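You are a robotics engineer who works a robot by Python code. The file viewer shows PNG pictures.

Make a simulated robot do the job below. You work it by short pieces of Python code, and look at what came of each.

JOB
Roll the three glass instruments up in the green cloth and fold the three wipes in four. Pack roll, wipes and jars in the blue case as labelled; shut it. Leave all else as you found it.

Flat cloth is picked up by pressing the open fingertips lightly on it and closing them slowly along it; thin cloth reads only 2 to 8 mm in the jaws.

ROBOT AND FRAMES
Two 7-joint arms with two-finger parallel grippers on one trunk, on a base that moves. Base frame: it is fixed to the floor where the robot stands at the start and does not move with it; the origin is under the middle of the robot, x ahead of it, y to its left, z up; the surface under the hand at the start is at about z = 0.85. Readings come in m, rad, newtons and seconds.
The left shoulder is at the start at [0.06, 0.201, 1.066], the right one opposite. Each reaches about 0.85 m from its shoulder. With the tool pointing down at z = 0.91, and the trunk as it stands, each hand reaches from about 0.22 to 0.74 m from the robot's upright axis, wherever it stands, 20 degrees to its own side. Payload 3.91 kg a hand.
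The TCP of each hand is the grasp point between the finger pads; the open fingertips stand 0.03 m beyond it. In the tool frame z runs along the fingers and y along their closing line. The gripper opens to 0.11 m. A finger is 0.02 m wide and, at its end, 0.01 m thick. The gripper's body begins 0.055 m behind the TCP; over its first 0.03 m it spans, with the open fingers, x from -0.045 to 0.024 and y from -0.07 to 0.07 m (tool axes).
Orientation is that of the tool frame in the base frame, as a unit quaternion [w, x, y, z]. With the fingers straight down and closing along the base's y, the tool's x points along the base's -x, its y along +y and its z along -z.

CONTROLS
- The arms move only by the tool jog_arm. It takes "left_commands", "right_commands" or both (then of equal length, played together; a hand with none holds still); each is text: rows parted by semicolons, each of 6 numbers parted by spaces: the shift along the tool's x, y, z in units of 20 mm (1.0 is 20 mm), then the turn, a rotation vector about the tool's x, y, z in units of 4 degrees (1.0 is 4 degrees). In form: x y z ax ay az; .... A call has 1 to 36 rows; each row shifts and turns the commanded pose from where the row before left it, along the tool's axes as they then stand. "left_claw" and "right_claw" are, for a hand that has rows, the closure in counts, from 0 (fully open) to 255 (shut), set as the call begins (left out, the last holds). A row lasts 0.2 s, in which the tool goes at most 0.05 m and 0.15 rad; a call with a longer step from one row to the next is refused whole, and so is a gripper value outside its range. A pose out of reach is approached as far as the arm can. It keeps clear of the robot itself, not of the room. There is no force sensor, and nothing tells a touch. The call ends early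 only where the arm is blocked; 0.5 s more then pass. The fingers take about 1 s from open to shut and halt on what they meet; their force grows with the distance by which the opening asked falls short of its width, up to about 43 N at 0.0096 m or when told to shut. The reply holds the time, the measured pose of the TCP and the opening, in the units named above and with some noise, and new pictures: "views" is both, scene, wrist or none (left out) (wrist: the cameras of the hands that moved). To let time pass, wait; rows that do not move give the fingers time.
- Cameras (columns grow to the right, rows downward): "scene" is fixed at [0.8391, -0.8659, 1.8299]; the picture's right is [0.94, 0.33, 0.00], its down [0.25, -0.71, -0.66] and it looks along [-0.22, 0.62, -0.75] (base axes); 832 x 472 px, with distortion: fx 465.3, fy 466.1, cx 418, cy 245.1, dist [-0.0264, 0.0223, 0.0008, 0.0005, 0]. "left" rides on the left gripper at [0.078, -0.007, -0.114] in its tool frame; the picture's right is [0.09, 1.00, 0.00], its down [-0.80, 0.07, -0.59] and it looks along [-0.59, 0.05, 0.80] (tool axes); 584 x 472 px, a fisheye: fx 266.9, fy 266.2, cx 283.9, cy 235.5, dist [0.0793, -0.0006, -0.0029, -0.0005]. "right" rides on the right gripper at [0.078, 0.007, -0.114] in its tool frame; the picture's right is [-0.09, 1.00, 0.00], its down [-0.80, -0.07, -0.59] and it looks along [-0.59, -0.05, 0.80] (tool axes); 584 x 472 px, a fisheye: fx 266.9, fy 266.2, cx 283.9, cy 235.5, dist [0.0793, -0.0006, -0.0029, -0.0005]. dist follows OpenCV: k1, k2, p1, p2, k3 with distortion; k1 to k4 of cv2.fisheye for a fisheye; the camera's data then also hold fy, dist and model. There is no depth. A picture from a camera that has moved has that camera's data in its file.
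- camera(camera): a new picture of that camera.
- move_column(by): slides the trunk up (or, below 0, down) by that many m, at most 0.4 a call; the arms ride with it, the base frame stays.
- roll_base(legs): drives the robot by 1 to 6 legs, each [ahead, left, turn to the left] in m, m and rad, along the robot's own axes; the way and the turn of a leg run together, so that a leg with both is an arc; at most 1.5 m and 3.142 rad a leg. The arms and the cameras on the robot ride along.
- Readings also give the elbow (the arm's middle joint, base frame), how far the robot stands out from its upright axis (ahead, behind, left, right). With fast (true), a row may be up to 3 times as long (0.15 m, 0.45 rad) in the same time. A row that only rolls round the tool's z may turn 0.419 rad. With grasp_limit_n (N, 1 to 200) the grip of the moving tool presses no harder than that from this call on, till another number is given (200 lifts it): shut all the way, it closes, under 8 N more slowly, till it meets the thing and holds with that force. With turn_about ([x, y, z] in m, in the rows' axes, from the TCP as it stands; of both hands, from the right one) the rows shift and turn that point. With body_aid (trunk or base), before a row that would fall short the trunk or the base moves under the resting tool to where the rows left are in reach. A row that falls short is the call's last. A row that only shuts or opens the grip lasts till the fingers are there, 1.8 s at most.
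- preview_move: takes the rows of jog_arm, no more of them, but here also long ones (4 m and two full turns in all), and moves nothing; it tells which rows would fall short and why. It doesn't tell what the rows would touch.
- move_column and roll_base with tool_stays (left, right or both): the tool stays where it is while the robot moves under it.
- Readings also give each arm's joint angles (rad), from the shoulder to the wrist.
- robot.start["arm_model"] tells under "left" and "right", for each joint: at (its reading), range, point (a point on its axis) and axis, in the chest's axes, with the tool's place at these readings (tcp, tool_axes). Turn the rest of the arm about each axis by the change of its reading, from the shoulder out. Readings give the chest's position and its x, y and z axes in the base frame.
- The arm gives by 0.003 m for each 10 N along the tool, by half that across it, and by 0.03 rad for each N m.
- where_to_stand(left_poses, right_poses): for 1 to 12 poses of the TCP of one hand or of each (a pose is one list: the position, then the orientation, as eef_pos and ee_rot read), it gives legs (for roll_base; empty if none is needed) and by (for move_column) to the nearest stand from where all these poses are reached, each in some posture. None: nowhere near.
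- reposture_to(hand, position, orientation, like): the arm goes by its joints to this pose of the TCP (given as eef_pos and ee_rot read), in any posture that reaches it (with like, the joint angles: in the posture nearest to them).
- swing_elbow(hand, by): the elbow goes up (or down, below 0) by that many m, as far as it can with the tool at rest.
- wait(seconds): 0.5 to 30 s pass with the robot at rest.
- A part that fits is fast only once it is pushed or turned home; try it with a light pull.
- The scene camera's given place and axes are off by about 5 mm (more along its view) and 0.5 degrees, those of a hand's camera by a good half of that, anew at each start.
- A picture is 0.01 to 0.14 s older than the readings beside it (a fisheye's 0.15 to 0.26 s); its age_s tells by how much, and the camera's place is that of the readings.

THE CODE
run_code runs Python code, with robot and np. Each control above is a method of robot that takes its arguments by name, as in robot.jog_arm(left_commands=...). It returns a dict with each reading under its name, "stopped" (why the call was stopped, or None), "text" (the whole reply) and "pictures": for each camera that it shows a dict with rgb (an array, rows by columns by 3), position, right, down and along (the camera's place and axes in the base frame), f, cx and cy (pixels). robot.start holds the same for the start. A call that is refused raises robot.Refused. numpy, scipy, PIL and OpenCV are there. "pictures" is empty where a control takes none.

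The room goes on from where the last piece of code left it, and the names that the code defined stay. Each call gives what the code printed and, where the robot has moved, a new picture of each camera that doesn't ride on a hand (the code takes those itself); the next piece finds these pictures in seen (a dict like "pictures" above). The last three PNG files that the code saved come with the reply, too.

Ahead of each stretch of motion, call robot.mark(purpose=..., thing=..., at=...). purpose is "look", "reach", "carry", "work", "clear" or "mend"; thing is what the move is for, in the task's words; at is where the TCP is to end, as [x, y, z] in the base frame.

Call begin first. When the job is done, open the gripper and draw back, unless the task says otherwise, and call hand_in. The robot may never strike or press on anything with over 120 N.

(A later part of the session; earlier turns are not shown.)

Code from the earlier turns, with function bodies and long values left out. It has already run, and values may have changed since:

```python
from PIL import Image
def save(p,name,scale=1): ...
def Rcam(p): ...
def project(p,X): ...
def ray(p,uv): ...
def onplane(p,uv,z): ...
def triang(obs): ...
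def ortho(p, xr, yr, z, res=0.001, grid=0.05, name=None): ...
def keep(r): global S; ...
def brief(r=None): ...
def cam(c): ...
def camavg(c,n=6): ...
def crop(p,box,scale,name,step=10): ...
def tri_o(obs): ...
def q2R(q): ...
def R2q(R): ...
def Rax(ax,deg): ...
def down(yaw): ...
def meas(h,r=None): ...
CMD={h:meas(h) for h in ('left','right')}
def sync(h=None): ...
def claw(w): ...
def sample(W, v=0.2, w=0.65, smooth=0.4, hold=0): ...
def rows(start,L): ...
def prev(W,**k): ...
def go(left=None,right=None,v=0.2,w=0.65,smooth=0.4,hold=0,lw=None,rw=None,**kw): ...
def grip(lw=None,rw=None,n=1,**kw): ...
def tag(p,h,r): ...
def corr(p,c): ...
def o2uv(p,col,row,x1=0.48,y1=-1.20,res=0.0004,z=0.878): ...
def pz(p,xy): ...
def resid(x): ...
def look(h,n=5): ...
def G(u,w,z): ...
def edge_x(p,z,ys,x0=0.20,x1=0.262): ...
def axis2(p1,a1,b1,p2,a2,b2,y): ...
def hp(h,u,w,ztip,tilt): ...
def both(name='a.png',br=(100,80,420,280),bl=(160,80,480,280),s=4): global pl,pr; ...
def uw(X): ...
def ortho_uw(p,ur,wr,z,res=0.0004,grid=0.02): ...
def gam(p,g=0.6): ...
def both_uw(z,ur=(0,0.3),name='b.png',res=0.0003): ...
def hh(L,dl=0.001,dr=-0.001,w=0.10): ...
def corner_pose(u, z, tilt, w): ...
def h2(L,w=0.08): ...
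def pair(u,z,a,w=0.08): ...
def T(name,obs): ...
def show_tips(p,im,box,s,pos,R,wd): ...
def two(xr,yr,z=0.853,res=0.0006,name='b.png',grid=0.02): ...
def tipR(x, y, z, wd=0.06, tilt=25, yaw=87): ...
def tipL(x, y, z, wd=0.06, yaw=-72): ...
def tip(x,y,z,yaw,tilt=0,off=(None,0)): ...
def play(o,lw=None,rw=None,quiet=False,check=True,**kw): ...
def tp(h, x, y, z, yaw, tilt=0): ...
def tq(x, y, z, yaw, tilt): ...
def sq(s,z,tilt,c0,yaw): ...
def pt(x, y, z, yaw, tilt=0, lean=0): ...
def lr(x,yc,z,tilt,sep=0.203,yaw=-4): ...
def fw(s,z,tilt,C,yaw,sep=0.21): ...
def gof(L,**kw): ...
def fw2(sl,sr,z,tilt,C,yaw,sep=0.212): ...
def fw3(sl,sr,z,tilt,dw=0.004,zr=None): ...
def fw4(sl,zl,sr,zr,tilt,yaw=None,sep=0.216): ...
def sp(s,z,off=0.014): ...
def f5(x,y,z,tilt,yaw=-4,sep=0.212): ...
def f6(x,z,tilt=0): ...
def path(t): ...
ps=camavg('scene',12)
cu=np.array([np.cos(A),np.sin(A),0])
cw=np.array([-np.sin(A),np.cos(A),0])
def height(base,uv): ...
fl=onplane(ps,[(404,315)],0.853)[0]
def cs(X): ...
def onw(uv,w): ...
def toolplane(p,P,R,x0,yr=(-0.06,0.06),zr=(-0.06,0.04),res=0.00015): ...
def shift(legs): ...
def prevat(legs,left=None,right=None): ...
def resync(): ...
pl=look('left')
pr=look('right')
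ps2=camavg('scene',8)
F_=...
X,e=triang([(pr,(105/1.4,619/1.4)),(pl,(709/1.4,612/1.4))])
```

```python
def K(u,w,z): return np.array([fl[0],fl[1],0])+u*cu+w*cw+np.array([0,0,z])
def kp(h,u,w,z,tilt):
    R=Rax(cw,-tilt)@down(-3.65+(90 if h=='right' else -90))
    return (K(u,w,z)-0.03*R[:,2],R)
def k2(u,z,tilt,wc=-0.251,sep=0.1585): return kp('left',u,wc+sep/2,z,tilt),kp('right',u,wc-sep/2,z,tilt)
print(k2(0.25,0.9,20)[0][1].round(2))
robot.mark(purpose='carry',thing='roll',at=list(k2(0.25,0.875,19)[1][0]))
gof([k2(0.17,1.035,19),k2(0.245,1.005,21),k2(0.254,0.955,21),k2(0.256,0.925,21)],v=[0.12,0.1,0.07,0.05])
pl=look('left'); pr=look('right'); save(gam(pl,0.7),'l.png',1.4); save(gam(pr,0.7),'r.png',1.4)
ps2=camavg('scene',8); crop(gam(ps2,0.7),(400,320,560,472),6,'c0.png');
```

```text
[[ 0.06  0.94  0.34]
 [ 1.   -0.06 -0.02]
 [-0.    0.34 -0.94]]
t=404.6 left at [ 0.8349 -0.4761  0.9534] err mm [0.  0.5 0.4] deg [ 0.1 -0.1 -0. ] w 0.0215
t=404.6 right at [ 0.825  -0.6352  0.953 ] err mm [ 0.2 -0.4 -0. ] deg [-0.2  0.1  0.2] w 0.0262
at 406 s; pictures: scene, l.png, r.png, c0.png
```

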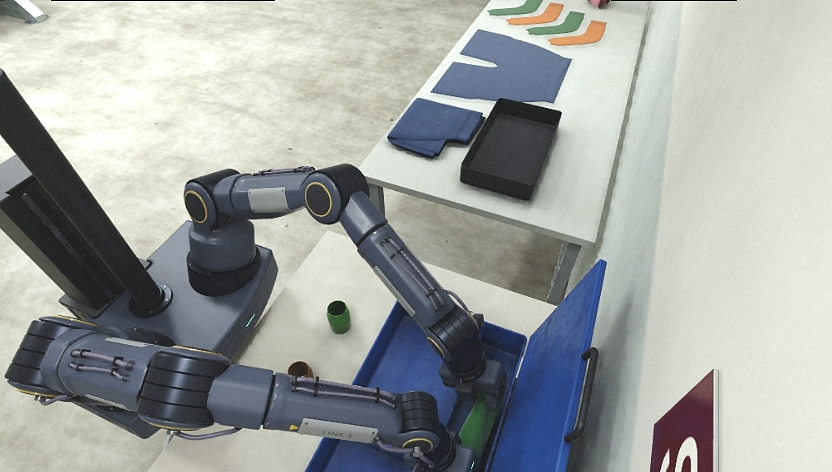

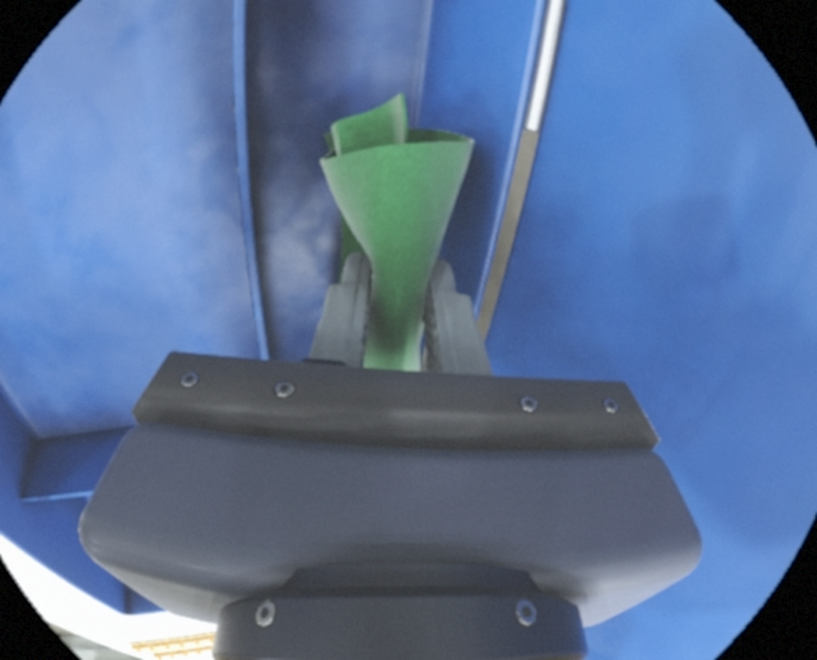

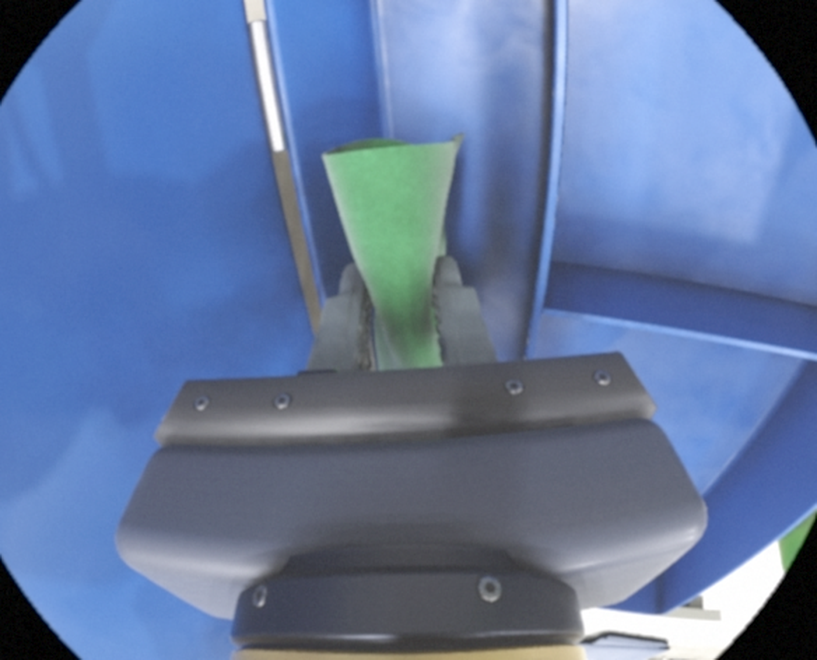

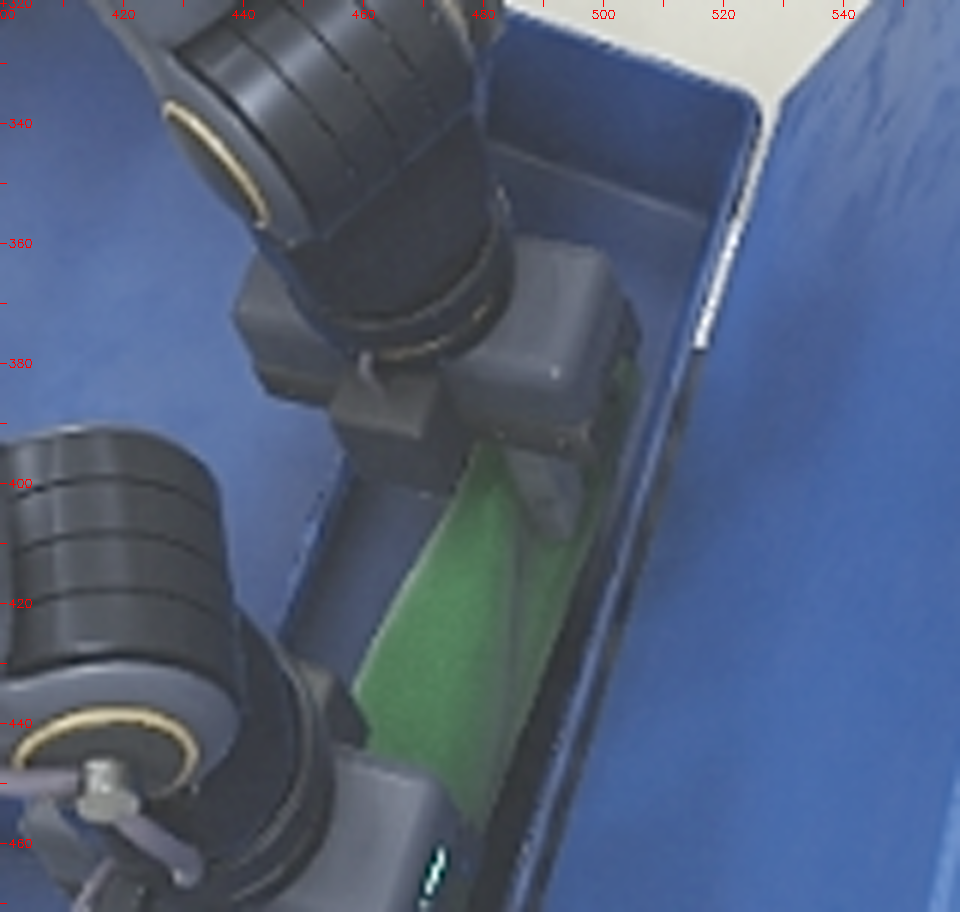

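```python
Image.fromarray(np.hstack([crop(gam(pl,0.6),(215,55,345,200),5,None),crop(gam(pr,0.6),(220,55,350,200),5,None)])).save('c1.png')
def onwp(p,uv,w):
    d=ray(p,[uv])[0]; t=((fl-p['position'])@cw+w)/(d@cw); return cs(p['position']+t*d)[0]
print(cs(pl['position']),cs(pr['position']))
for dw in (0.052,0.058,0.064,0.07):
    print(dw,'L',onwp(pl,(232,96),-0.172+dw),onwp(pl,(229,114),-0.172+dw),onwp(pl,(338,99),-0.172+dw),'R',onwp(pr,(330,95),-0.33-dw),onwp(pr,(231,110),-0.33-dw))
```

```text
[[ 0.1981 -0.0942  1.0563]] [[ 0.1974 -0.41    1.0595]]
0.052 L [ 0.2367 -0.12    0.8636] [ 0.2226 -0.12    0.9275] [ 0.3289 -0.12    0.8527] R [ 0.2466 -0.382   0.8367] [ 0.303  -0.382   0.8956]
0.058 L [ 0.2277 -0.114   0.9084] [ 0.2169 -0.114   0.9574] [ 0.2985 -0.114   0.9   ] R [ 0.2361 -0.388   0.8845] [ 0.2804 -0.388   0.9308]
0.064 L [ 0.2188 -0.108   0.9532] [ 0.2112 -0.108   0.9874] [ 0.2681 -0.108   0.9474] R [ 0.2255 -0.394   0.9323] [ 0.2577 -0.394   0.966 ]
0.07 L [ 0.2098 -0.102   0.998 ] [ 0.2055 -0.102   1.0173] [ 0.2377 -0.102   0.9947] R [ 0.2149 -0.4     0.9801] [ 0.2351 -0.4     1.0011]
at 406 s; pictures: c1.png
```

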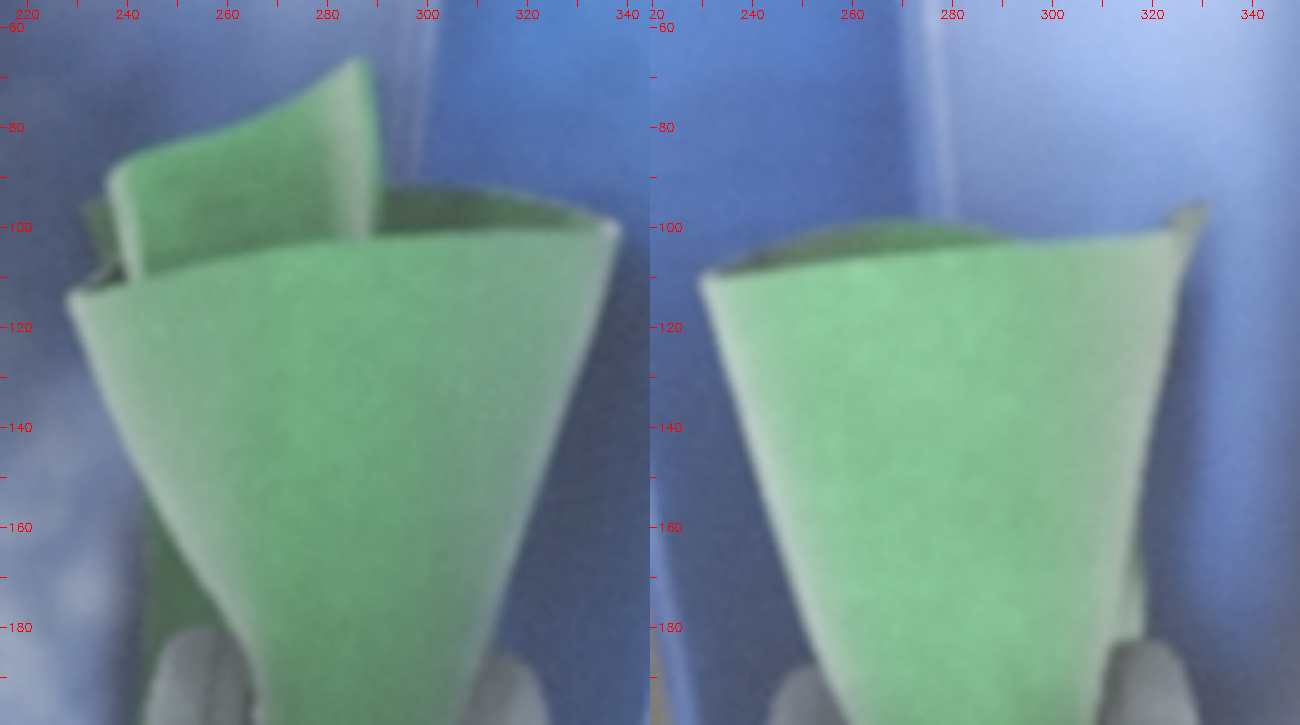

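```python
gof([k2(0.261,0.912,22),k2(0.261,0.894,22),k2(0.249,0.889,21),k2(0.2385,0.885,17),k2(0.2395,0.876,13)],v=0.03,w=0.3)
pl=look('left'); pr=look('right'); save(gam(pl,0.7),'l.png',1.4); save(gam(pr,0.7),'r.png',1.4)
ps2=camavg('scene',8); crop(gam(ps2,0.7),(400,320,560,472),6,'c0.png');
```

```text
t=410.7 left at [ 0.8226 -0.4754  0.9066] err mm [0.2 0.4 1.4] deg [ 0.3 -0.1  0.1] w 0.0215
t=410.7 right at [ 0.812  -0.6344  0.9052] err mm [-0.3 -0.4 -0. ] deg [-0.3 -0.3  0. ] w 0.0262
at 412 s; pictures: scene, l.png, r.png, c0.png
```

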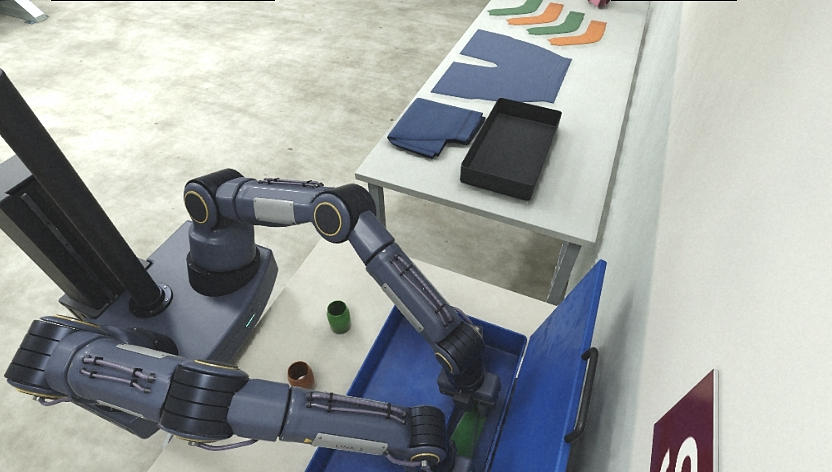

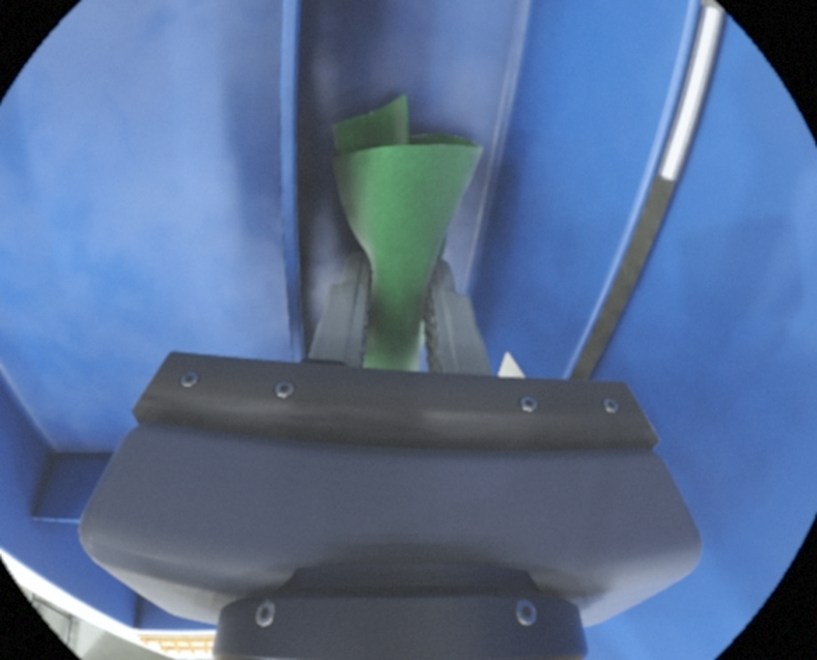

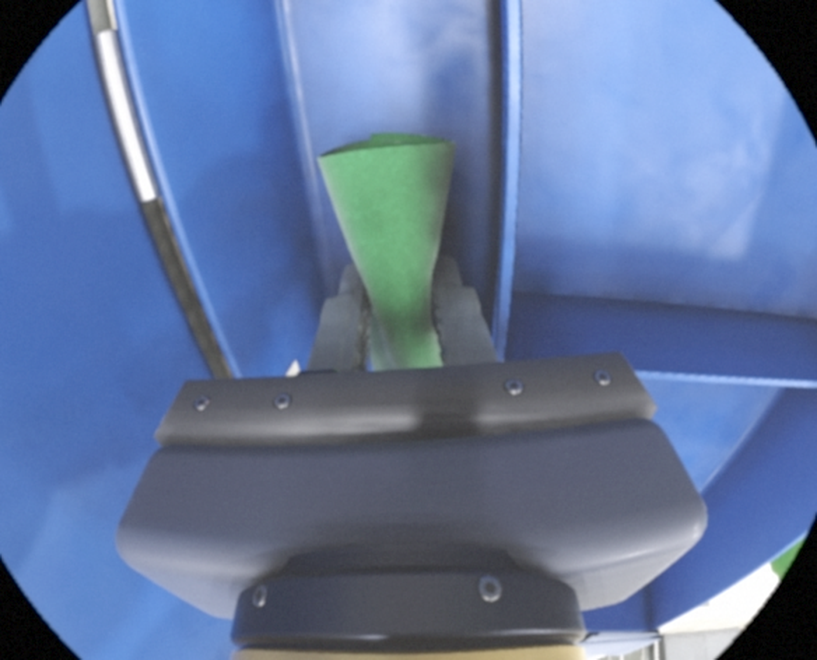

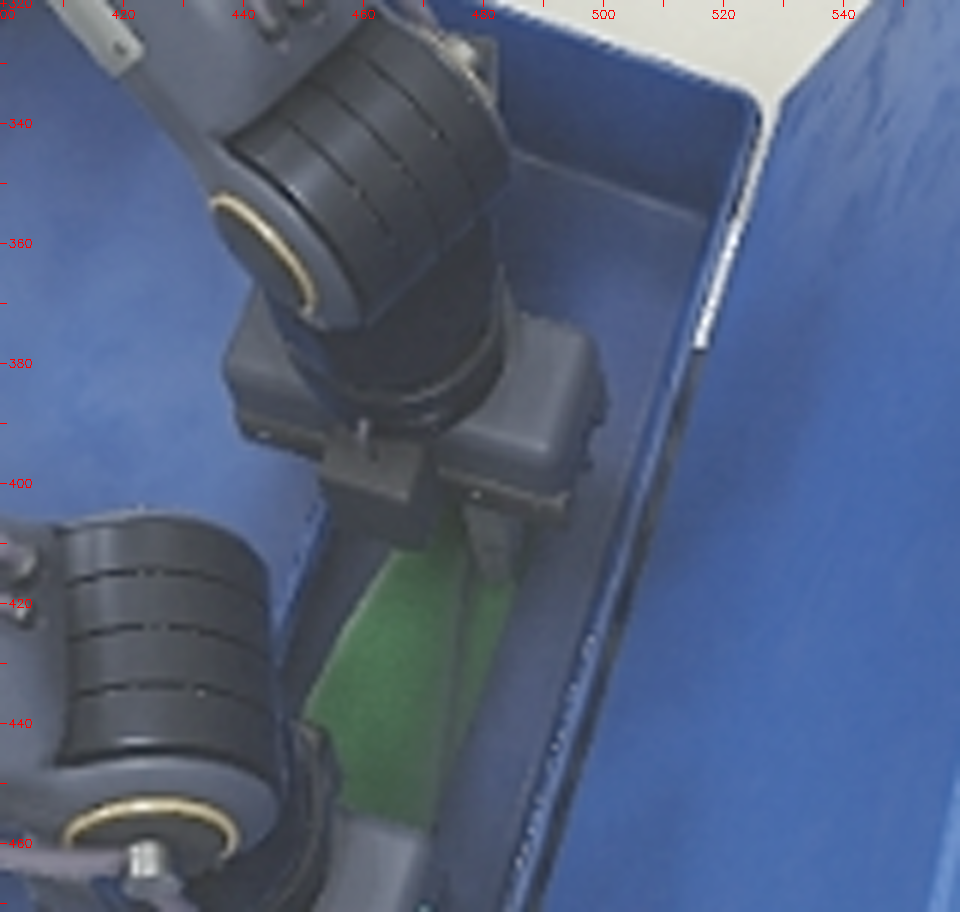

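```python
robot.mark(purpose='clear',thing='roll',at=list(k2(0.2,1.03,15)[1][0]))
for (l,r_,u,z) in [(0.026,0.030,0.241,0.874),(0.031,0.034,0.243,0.872),(0.037,0.039,0.245,0.870),(0.044,0.044,0.247,0.870)]:
    gof([k2(u,z,13)],v=0.02,smooth=0.2,lw=l,rw=r_,hold=1)
pl=look('left'); pr=look('right'); save(gam(pl,0.7),'l.png',1.4); save(gam(pr,0.7),'r.png',1.4)
```

```text
t=412.4 left at [ 0.8241 -0.4755  0.904 ] err mm [0.2 0.4 0.8] deg [ 0.3 -0.1  0.1] w 0.0255
t=412.4 right at [ 0.8141 -0.6348  0.9032] err mm [ 0.3 -0.7 -0. ] deg [-0.3 -0.3  0. ] w 0.0302
t=413.1 left at [ 0.8266 -0.476   0.9025] err mm [0.7 0.  1.3] deg [ 0.2 -0.1  0.1] w 0.0305
t=413.1 right at [ 0.8164 -0.635   0.9012] err mm [ 0.6 -0.8 -0. ] deg [-0.1 -0.2  0.1] w 0.0343
t=413.9 left at [ 0.8279 -0.4761  0.8999] err mm [0.  0.  0.7] deg [0.2 0.1 0.1] w 0.0365
t=413.9 right at [ 0.8185 -0.6347  0.8993] err mm [ 0.7 -0.4  0.1] deg [-0.2 -0.1  0. ] w 0.0393
t=414.5 left at [ 0.8307 -0.4758  0.9   ] err mm [0.8 0.5 0.8] deg [-0.2  0.   0.1] w 0.0435
t=414.5 right at [ 0.82   -0.6349  0.8996] err mm [ 0.2 -0.5  0.4] deg [-0.1 -0.   0.1] w 0.0442
at 415 s; pictures: scene, l.png, r.png
```

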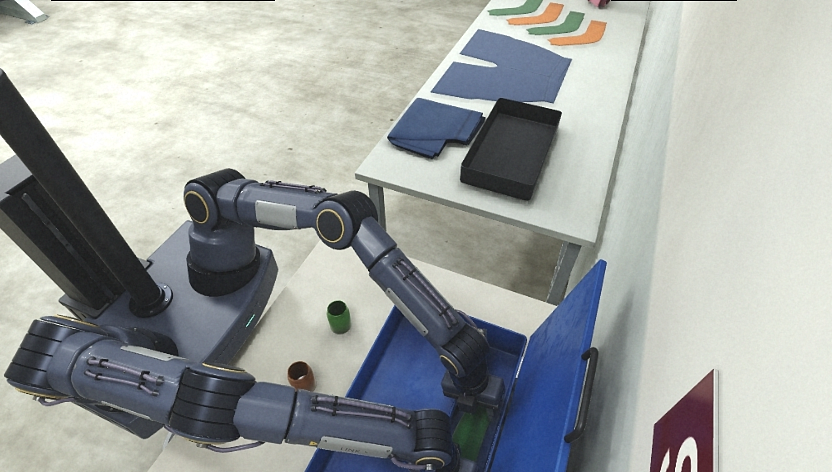

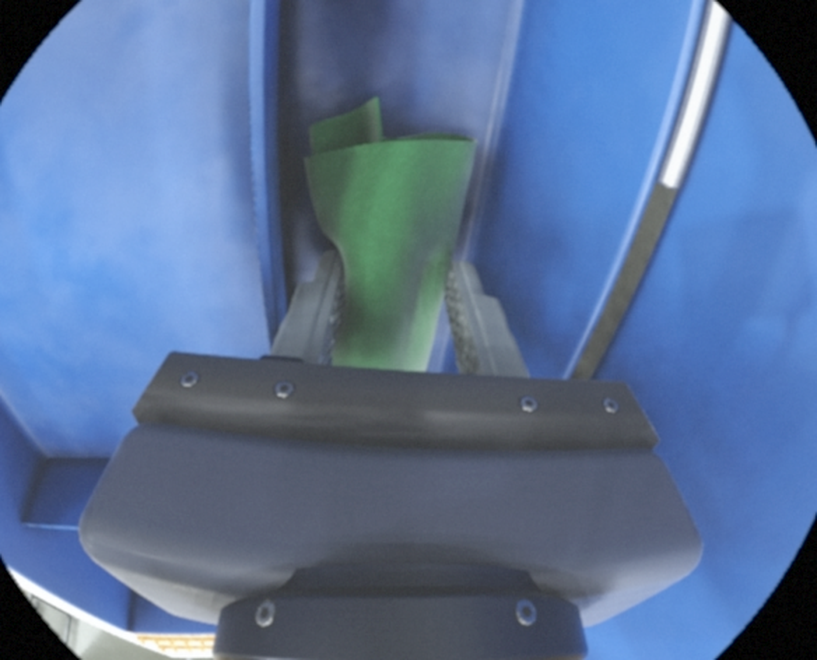

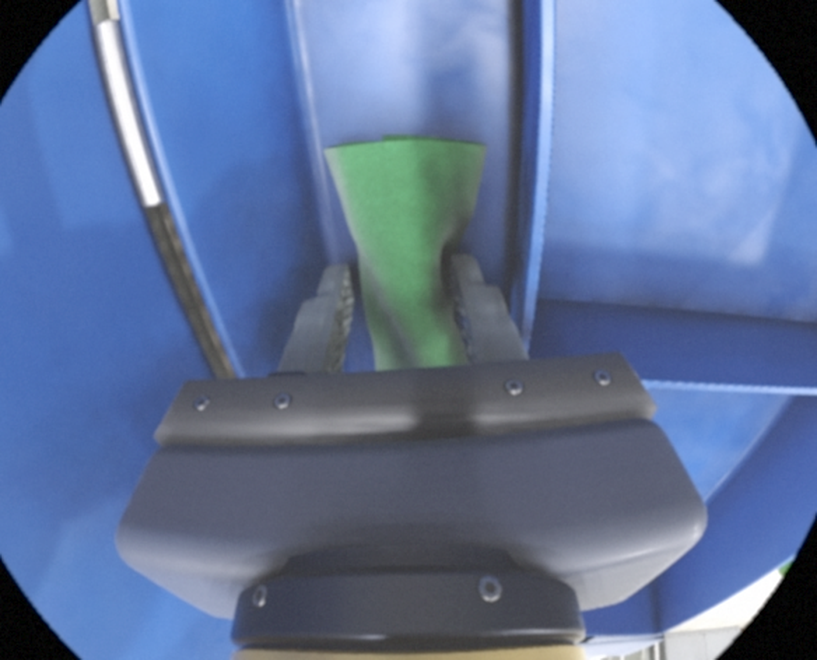

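```python
gof([k2(0.248,0.885,13),k2(0.243,0.93,14),k2(0.225,0.985,14)],v=[0.04,0.08,0.12],quiet=True)
pl=look('left'); pr=look('right'); Image.fromarray(np.hstack([gam(pl,0.7)['rgb'],gam(pr,0.7)['rgb']])).save('c0.png')
robot.mark(purpose='reach',thing='white wipe',at=[0.640,-1.012,0.882])
go(left=[((0.74,-0.40,1.06),Rax(cw,-8)@down(-70)),((0.62,-0.31,1.08),down(-35)),((0.56,-0.28,1.08),down(-12)),((0.56,-0.28,1.08),down(-12))],
   right=[((0.74,-0.72,1.05),Rax(cw,-8)@down(62)),((0.66,-0.90,1.04),down(22)),((0.641,-1.005,0.97),down(-7)),((0.640,-1.012,0.925),down(-7))],v=[0.18,0.2,0.18,0.1],w=0.7,rw=0.05,grasp_limit_n=25)
pr=look('right'); save(pr,'r.png',1.4)
ortho(pr,(0.54,0.76),(-1.10,-0.86),0.86,0.0004,0.02,'b.png');
```

```text
t=421.3 left at [ 0.5595 -0.2803  1.0816] err mm [-0.5 -0.3  1.6] deg [-0.  -0.2  0.4] w 0.0435
t=421.3 right at [ 0.6395 -1.0134  0.9244] err mm [-0.5 -1.4 -0.6] deg [ 0.1  0.3 -0.1] w 0.0503
at 421 s; pictures: scene, c0.png, r.png, b.png
```

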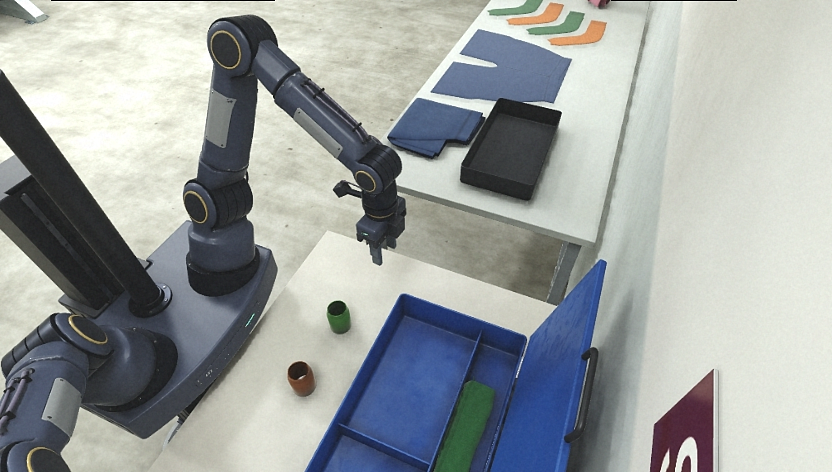

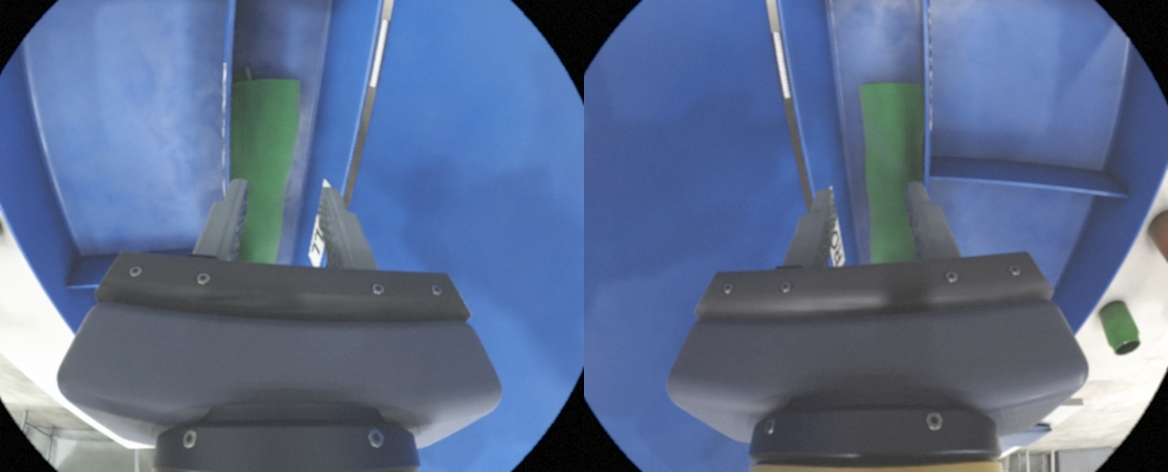

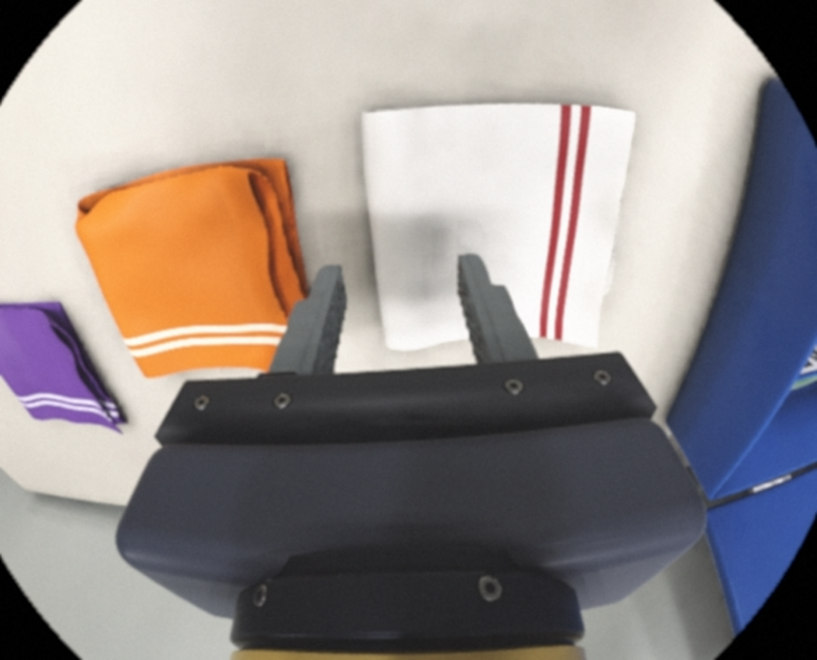

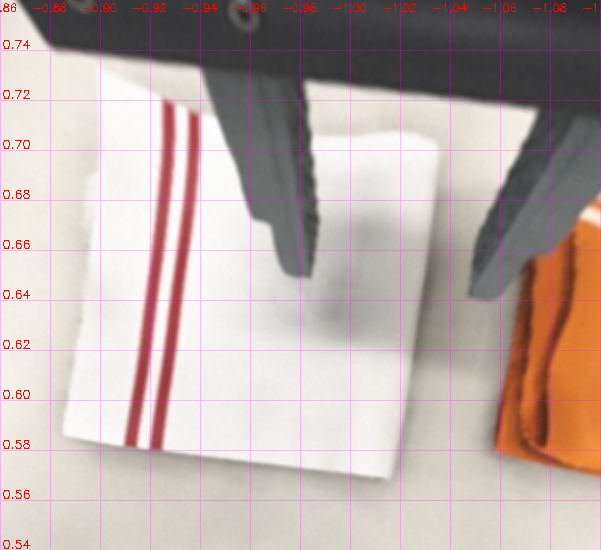

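```python
c0=np.array([0.637,-1.029]); YS=-8
go(right=[sq(0.018,0.872,-3,c0,YS),sq(0.018,0.851,-3,c0,YS)],v=[0.07,0.03],smooth=0.2)
grip(rw=0,grasp_limit_n=7.9)
pr=look('right'); save(pr,'r.png',1.4)
```

```text
t=423.0 right at [ 0.6386 -1.0139  0.8816] err mm [-0.7 -1.2  0.6] deg [ 0.1 -0.  -0.5] w 0.0503
t=426.3 right at [ 0.6386 -1.0141  0.8833] err mm [-0.7 -1.4  2.3] deg [-0.  -0.1 -0.2] w 0.013
at 426 s; pictures: scene, r.png
```

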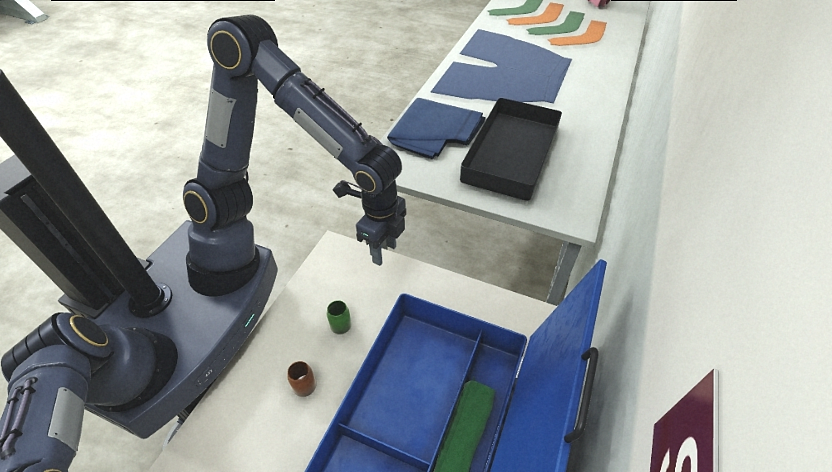

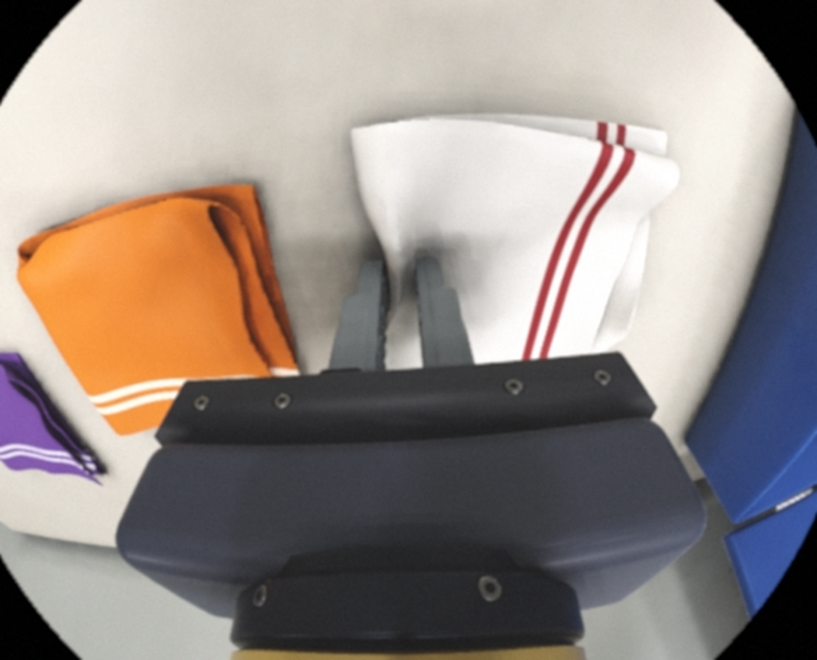

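```python
robot.mark(purpose='carry',thing='white wipe',at=list(K(0.095,-0.115,0.895)))
go(right=[sq(0.02,0.858,-3,c0,YS),sq(0.035,0.90,-6,c0,YS),sq(0.06,0.945,-10,c0,YS)],v=[0.02,0.06,0.08],rw=0,grasp_limit_n=22)
pr=look('right'); save(pr,'r.png',1.4); pl=look('left'); save(pl,'l.png',1.4)
```

```text
t=428.8 right at [ 0.6438 -0.9755  0.9746] err mm [-0.8 -0.8  0.1] deg [ 0.1  0.  -0.2] w 0.003
at 429 s; pictures: scene, r.png, l.png
```

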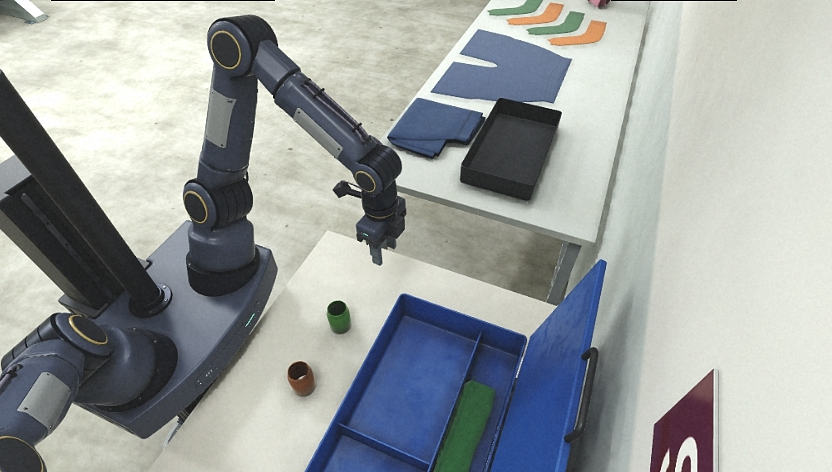

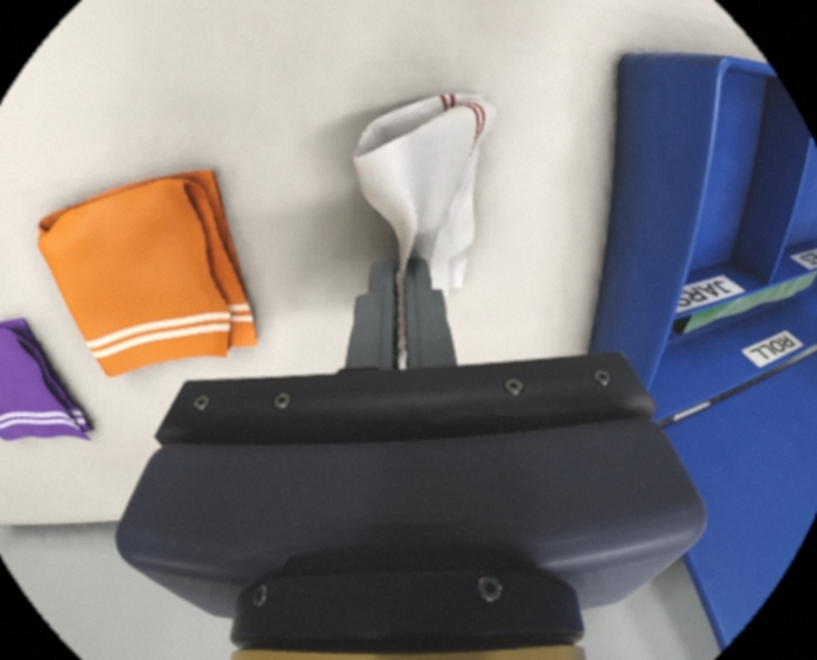

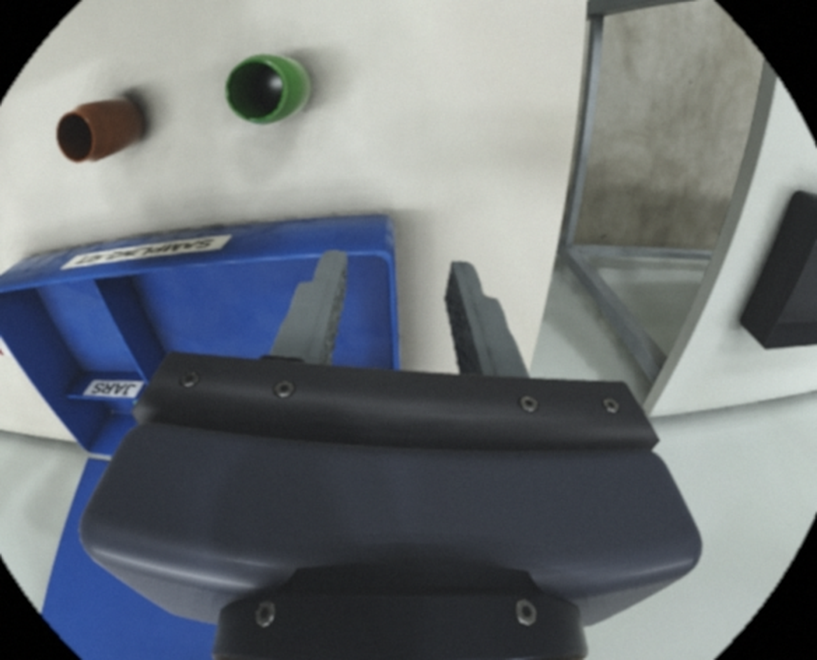

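```python
def contrast(p,lo,hi):
    q=dict(p); q['rgb']=(np.clip((p['rgb'].astype(float)-lo)/(hi-lo),0,1)*255).astype(np.uint8); return q
pr=look('right',10)
crop(contrast(pr,110,240),(220,50,380,270),5,'c1.png'); print(pr['position'])
```

```text
[ 0.56308974 -0.97847629  1.09037889]
at 429 s; pictures: c1.png
```

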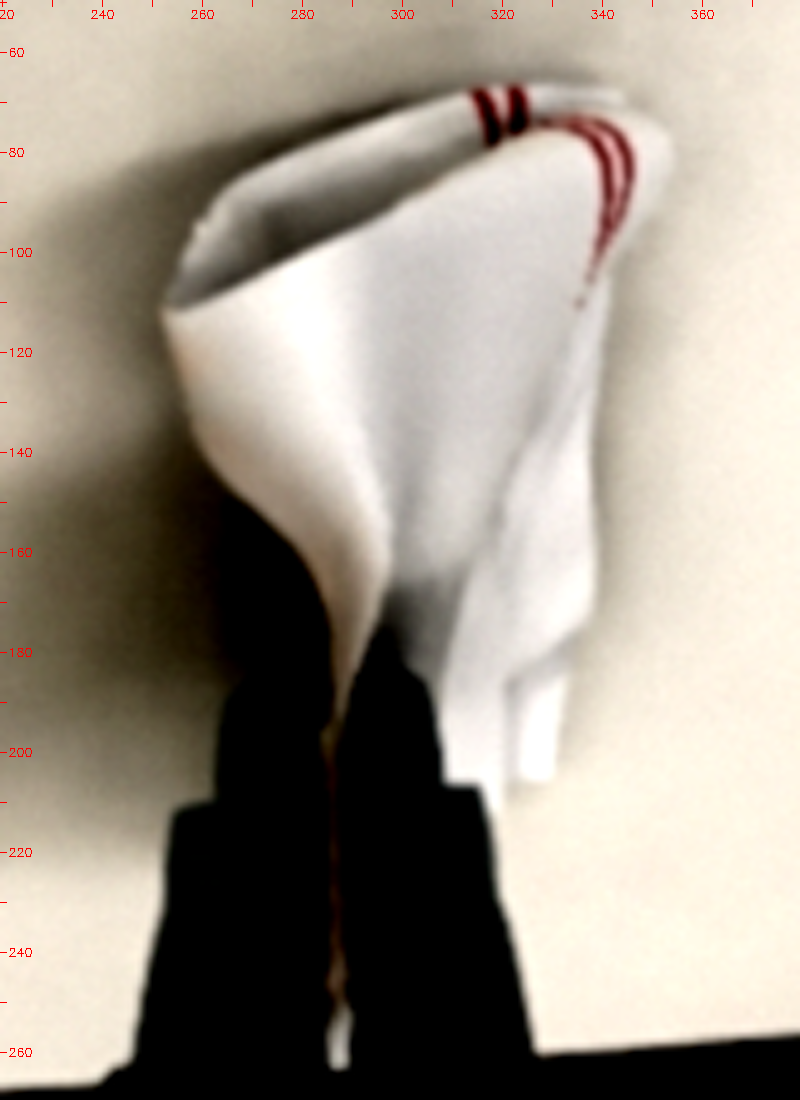

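```python
def wq(u,w,z,tilt):
    p=K(u,w,z); return tq(p[0],p[1],z,-3.65,tilt)
go(right=[sq(0.085,1.02,-10,c0,YS),sq(0.16,1.11,-10,c0,YS),wq(0.095,-0.33,1.11,-15),wq(0.095,-0.20,1.09,-20)],
   left=[(None,None),(None,None),((0.50,-0.27,1.08),down(-12)),((0.48,-0.27,1.08),down(-12))],v=[0.08,0.12,0.15,0.12],hold=2)
pr=look('right',8); save(pr,'r.png',1.4); pl=look('left',8); save(pl,'l.png',1.4)
ps2=camavg('scene',8); crop(ps2,(320,300,480,460),6,'c0.png');
```

```text
t=435.3 left at [ 0.4792 -0.2705  1.0804] err mm [-0.8 -0.5  0.4] deg [-0.1 -0.2  0.4] w 0.0435
t=435.3 right at [ 0.6838 -0.5054  1.1192] err mm [1.3 0.1 1. ] deg [ 0.1 -0.  -0.3] w 0.003
at 436 s; pictures: scene, r.png, l.png, c0.png
```

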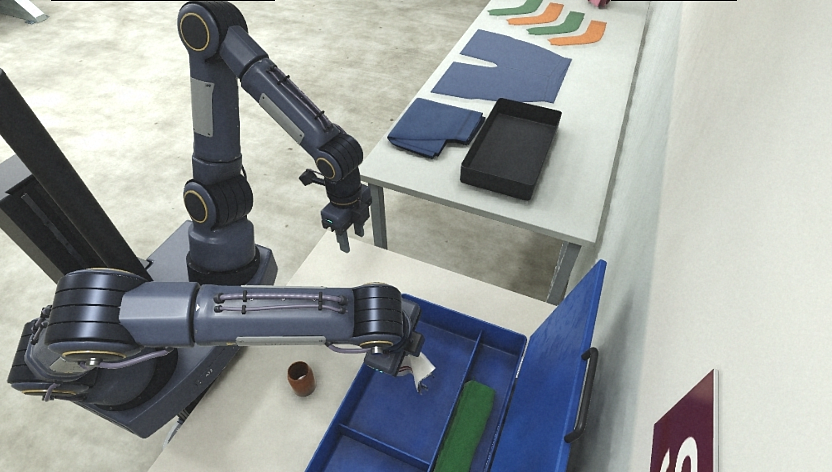

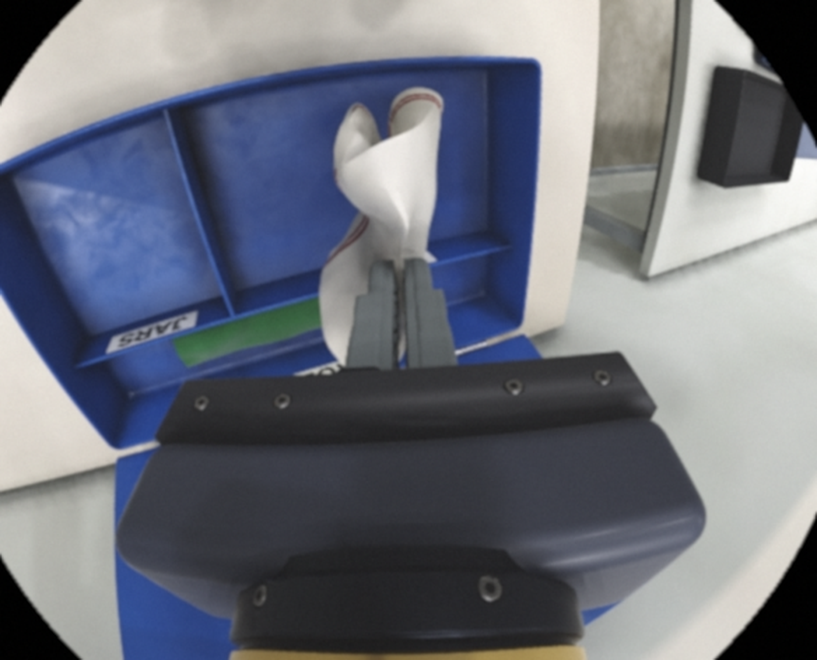

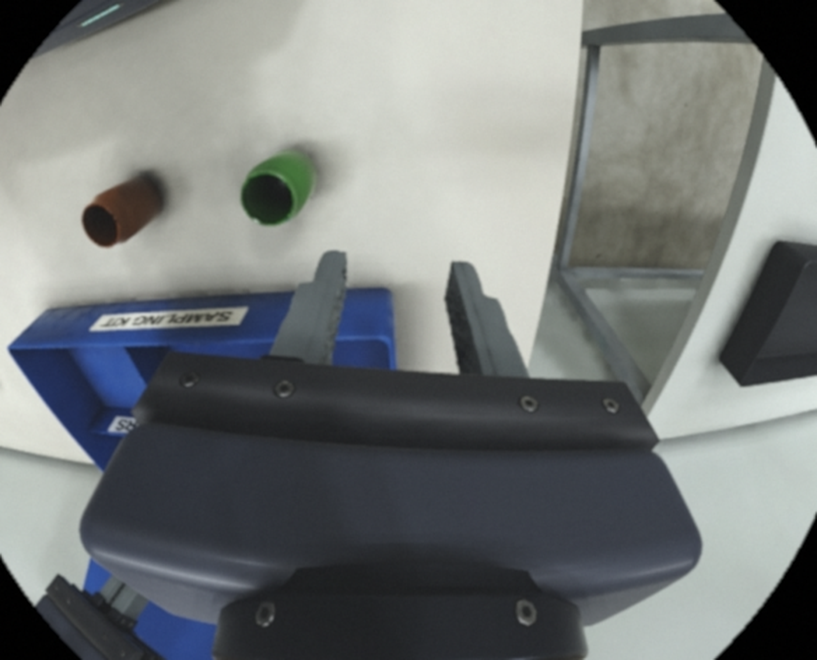

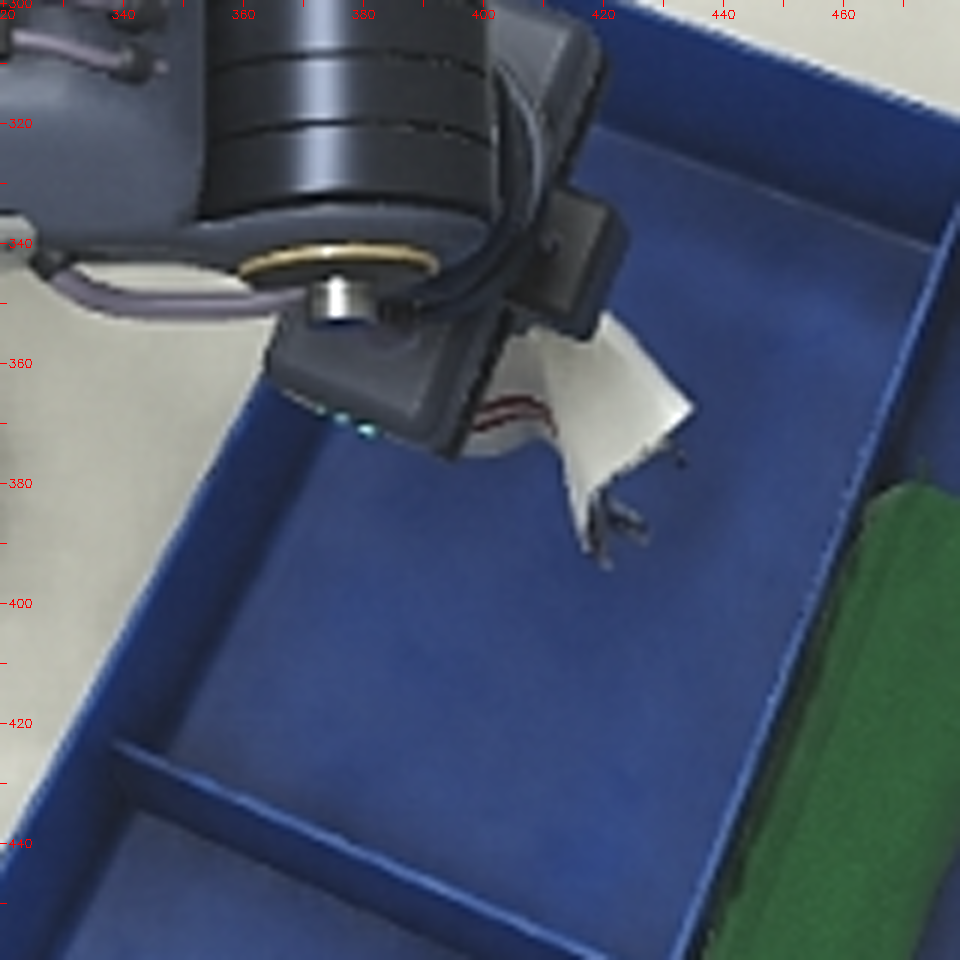

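```python
robot.mark(purpose='carry',thing='white wipe',at=list(wq(0.095,-0.273,0.87,-12)[0]))
go(right=[wq(0.095,-0.07,1.06,-28),wq(0.095,-0.05,1.008,-32),wq(0.095,-0.10,0.987,-35),wq(0.095,-0.15,0.964,-35)],v=[0.12,0.08,0.06,0.06])
pr=look('right',8); save(pr,'r.png',1.4)
ps2=camavg('scene',8); crop(ps2,(320,300,480,460),6,'c0.png');
```

```text
t=440.5 right at [ 0.687  -0.4627  0.9885] err mm [ 1.8 -0.2 -0.1] deg [-0.3  0.1 -0.2] w 0.003
at 440 s; pictures: scene, r.png, c0.png
```

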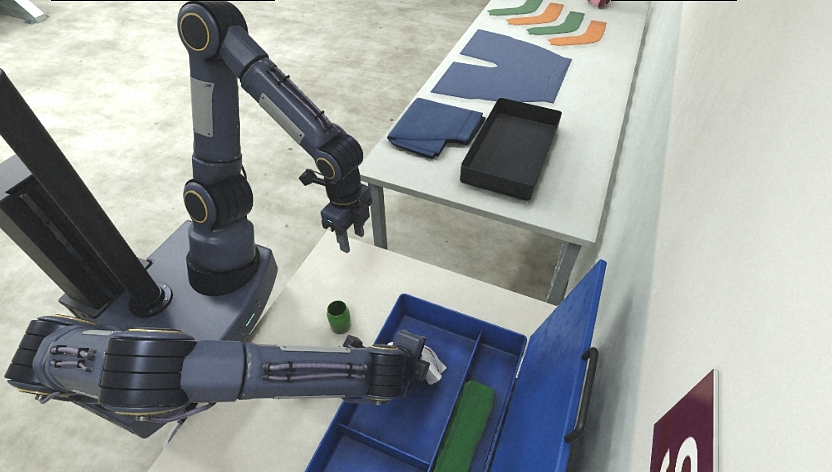

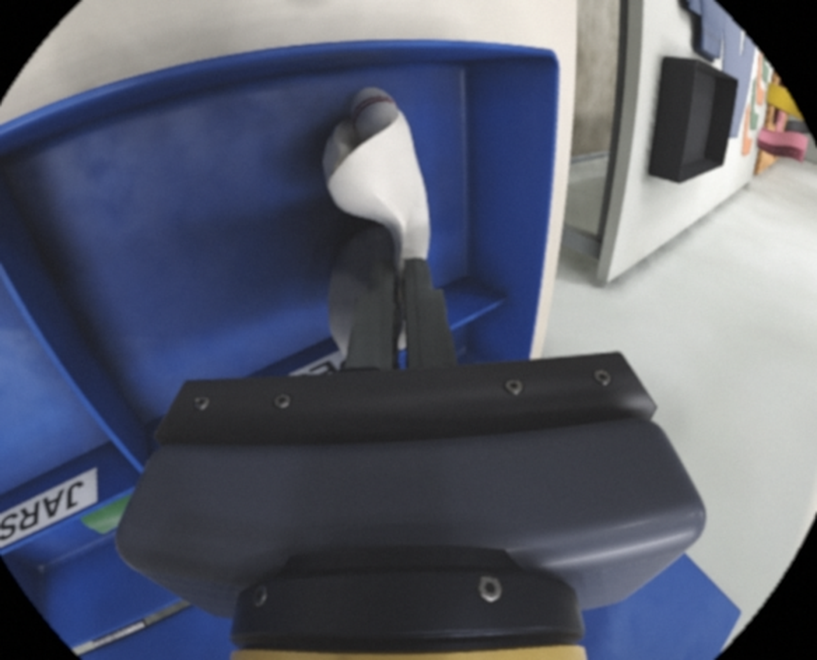

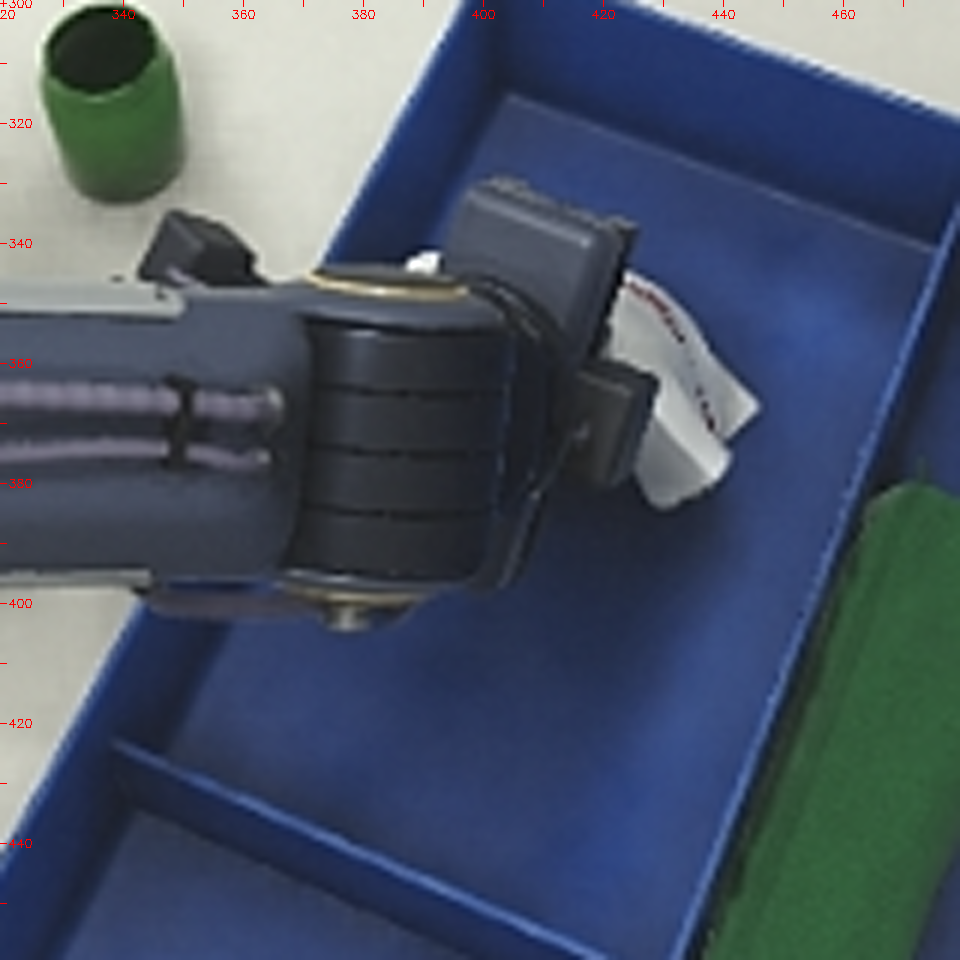

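```python
go(right=[wq(0.095,-0.195,0.93,-35),wq(0.095,-0.225,0.905,-32)],v=0.05)
pr=look('right',8); save(gam(pr,0.8),'r.png',1.4)
ps2=camavg('scene',8); crop(ps2,(320,300,480,460),6,'c0.png');
```

```text
t=443.5 right at [ 0.6822 -0.5366  0.9299] err mm [ 1.7 -0.6 -0.5] deg [-0.1  0.  -0.2] w 0.003
at 444 s; pictures: scene, r.png, c0.png
```

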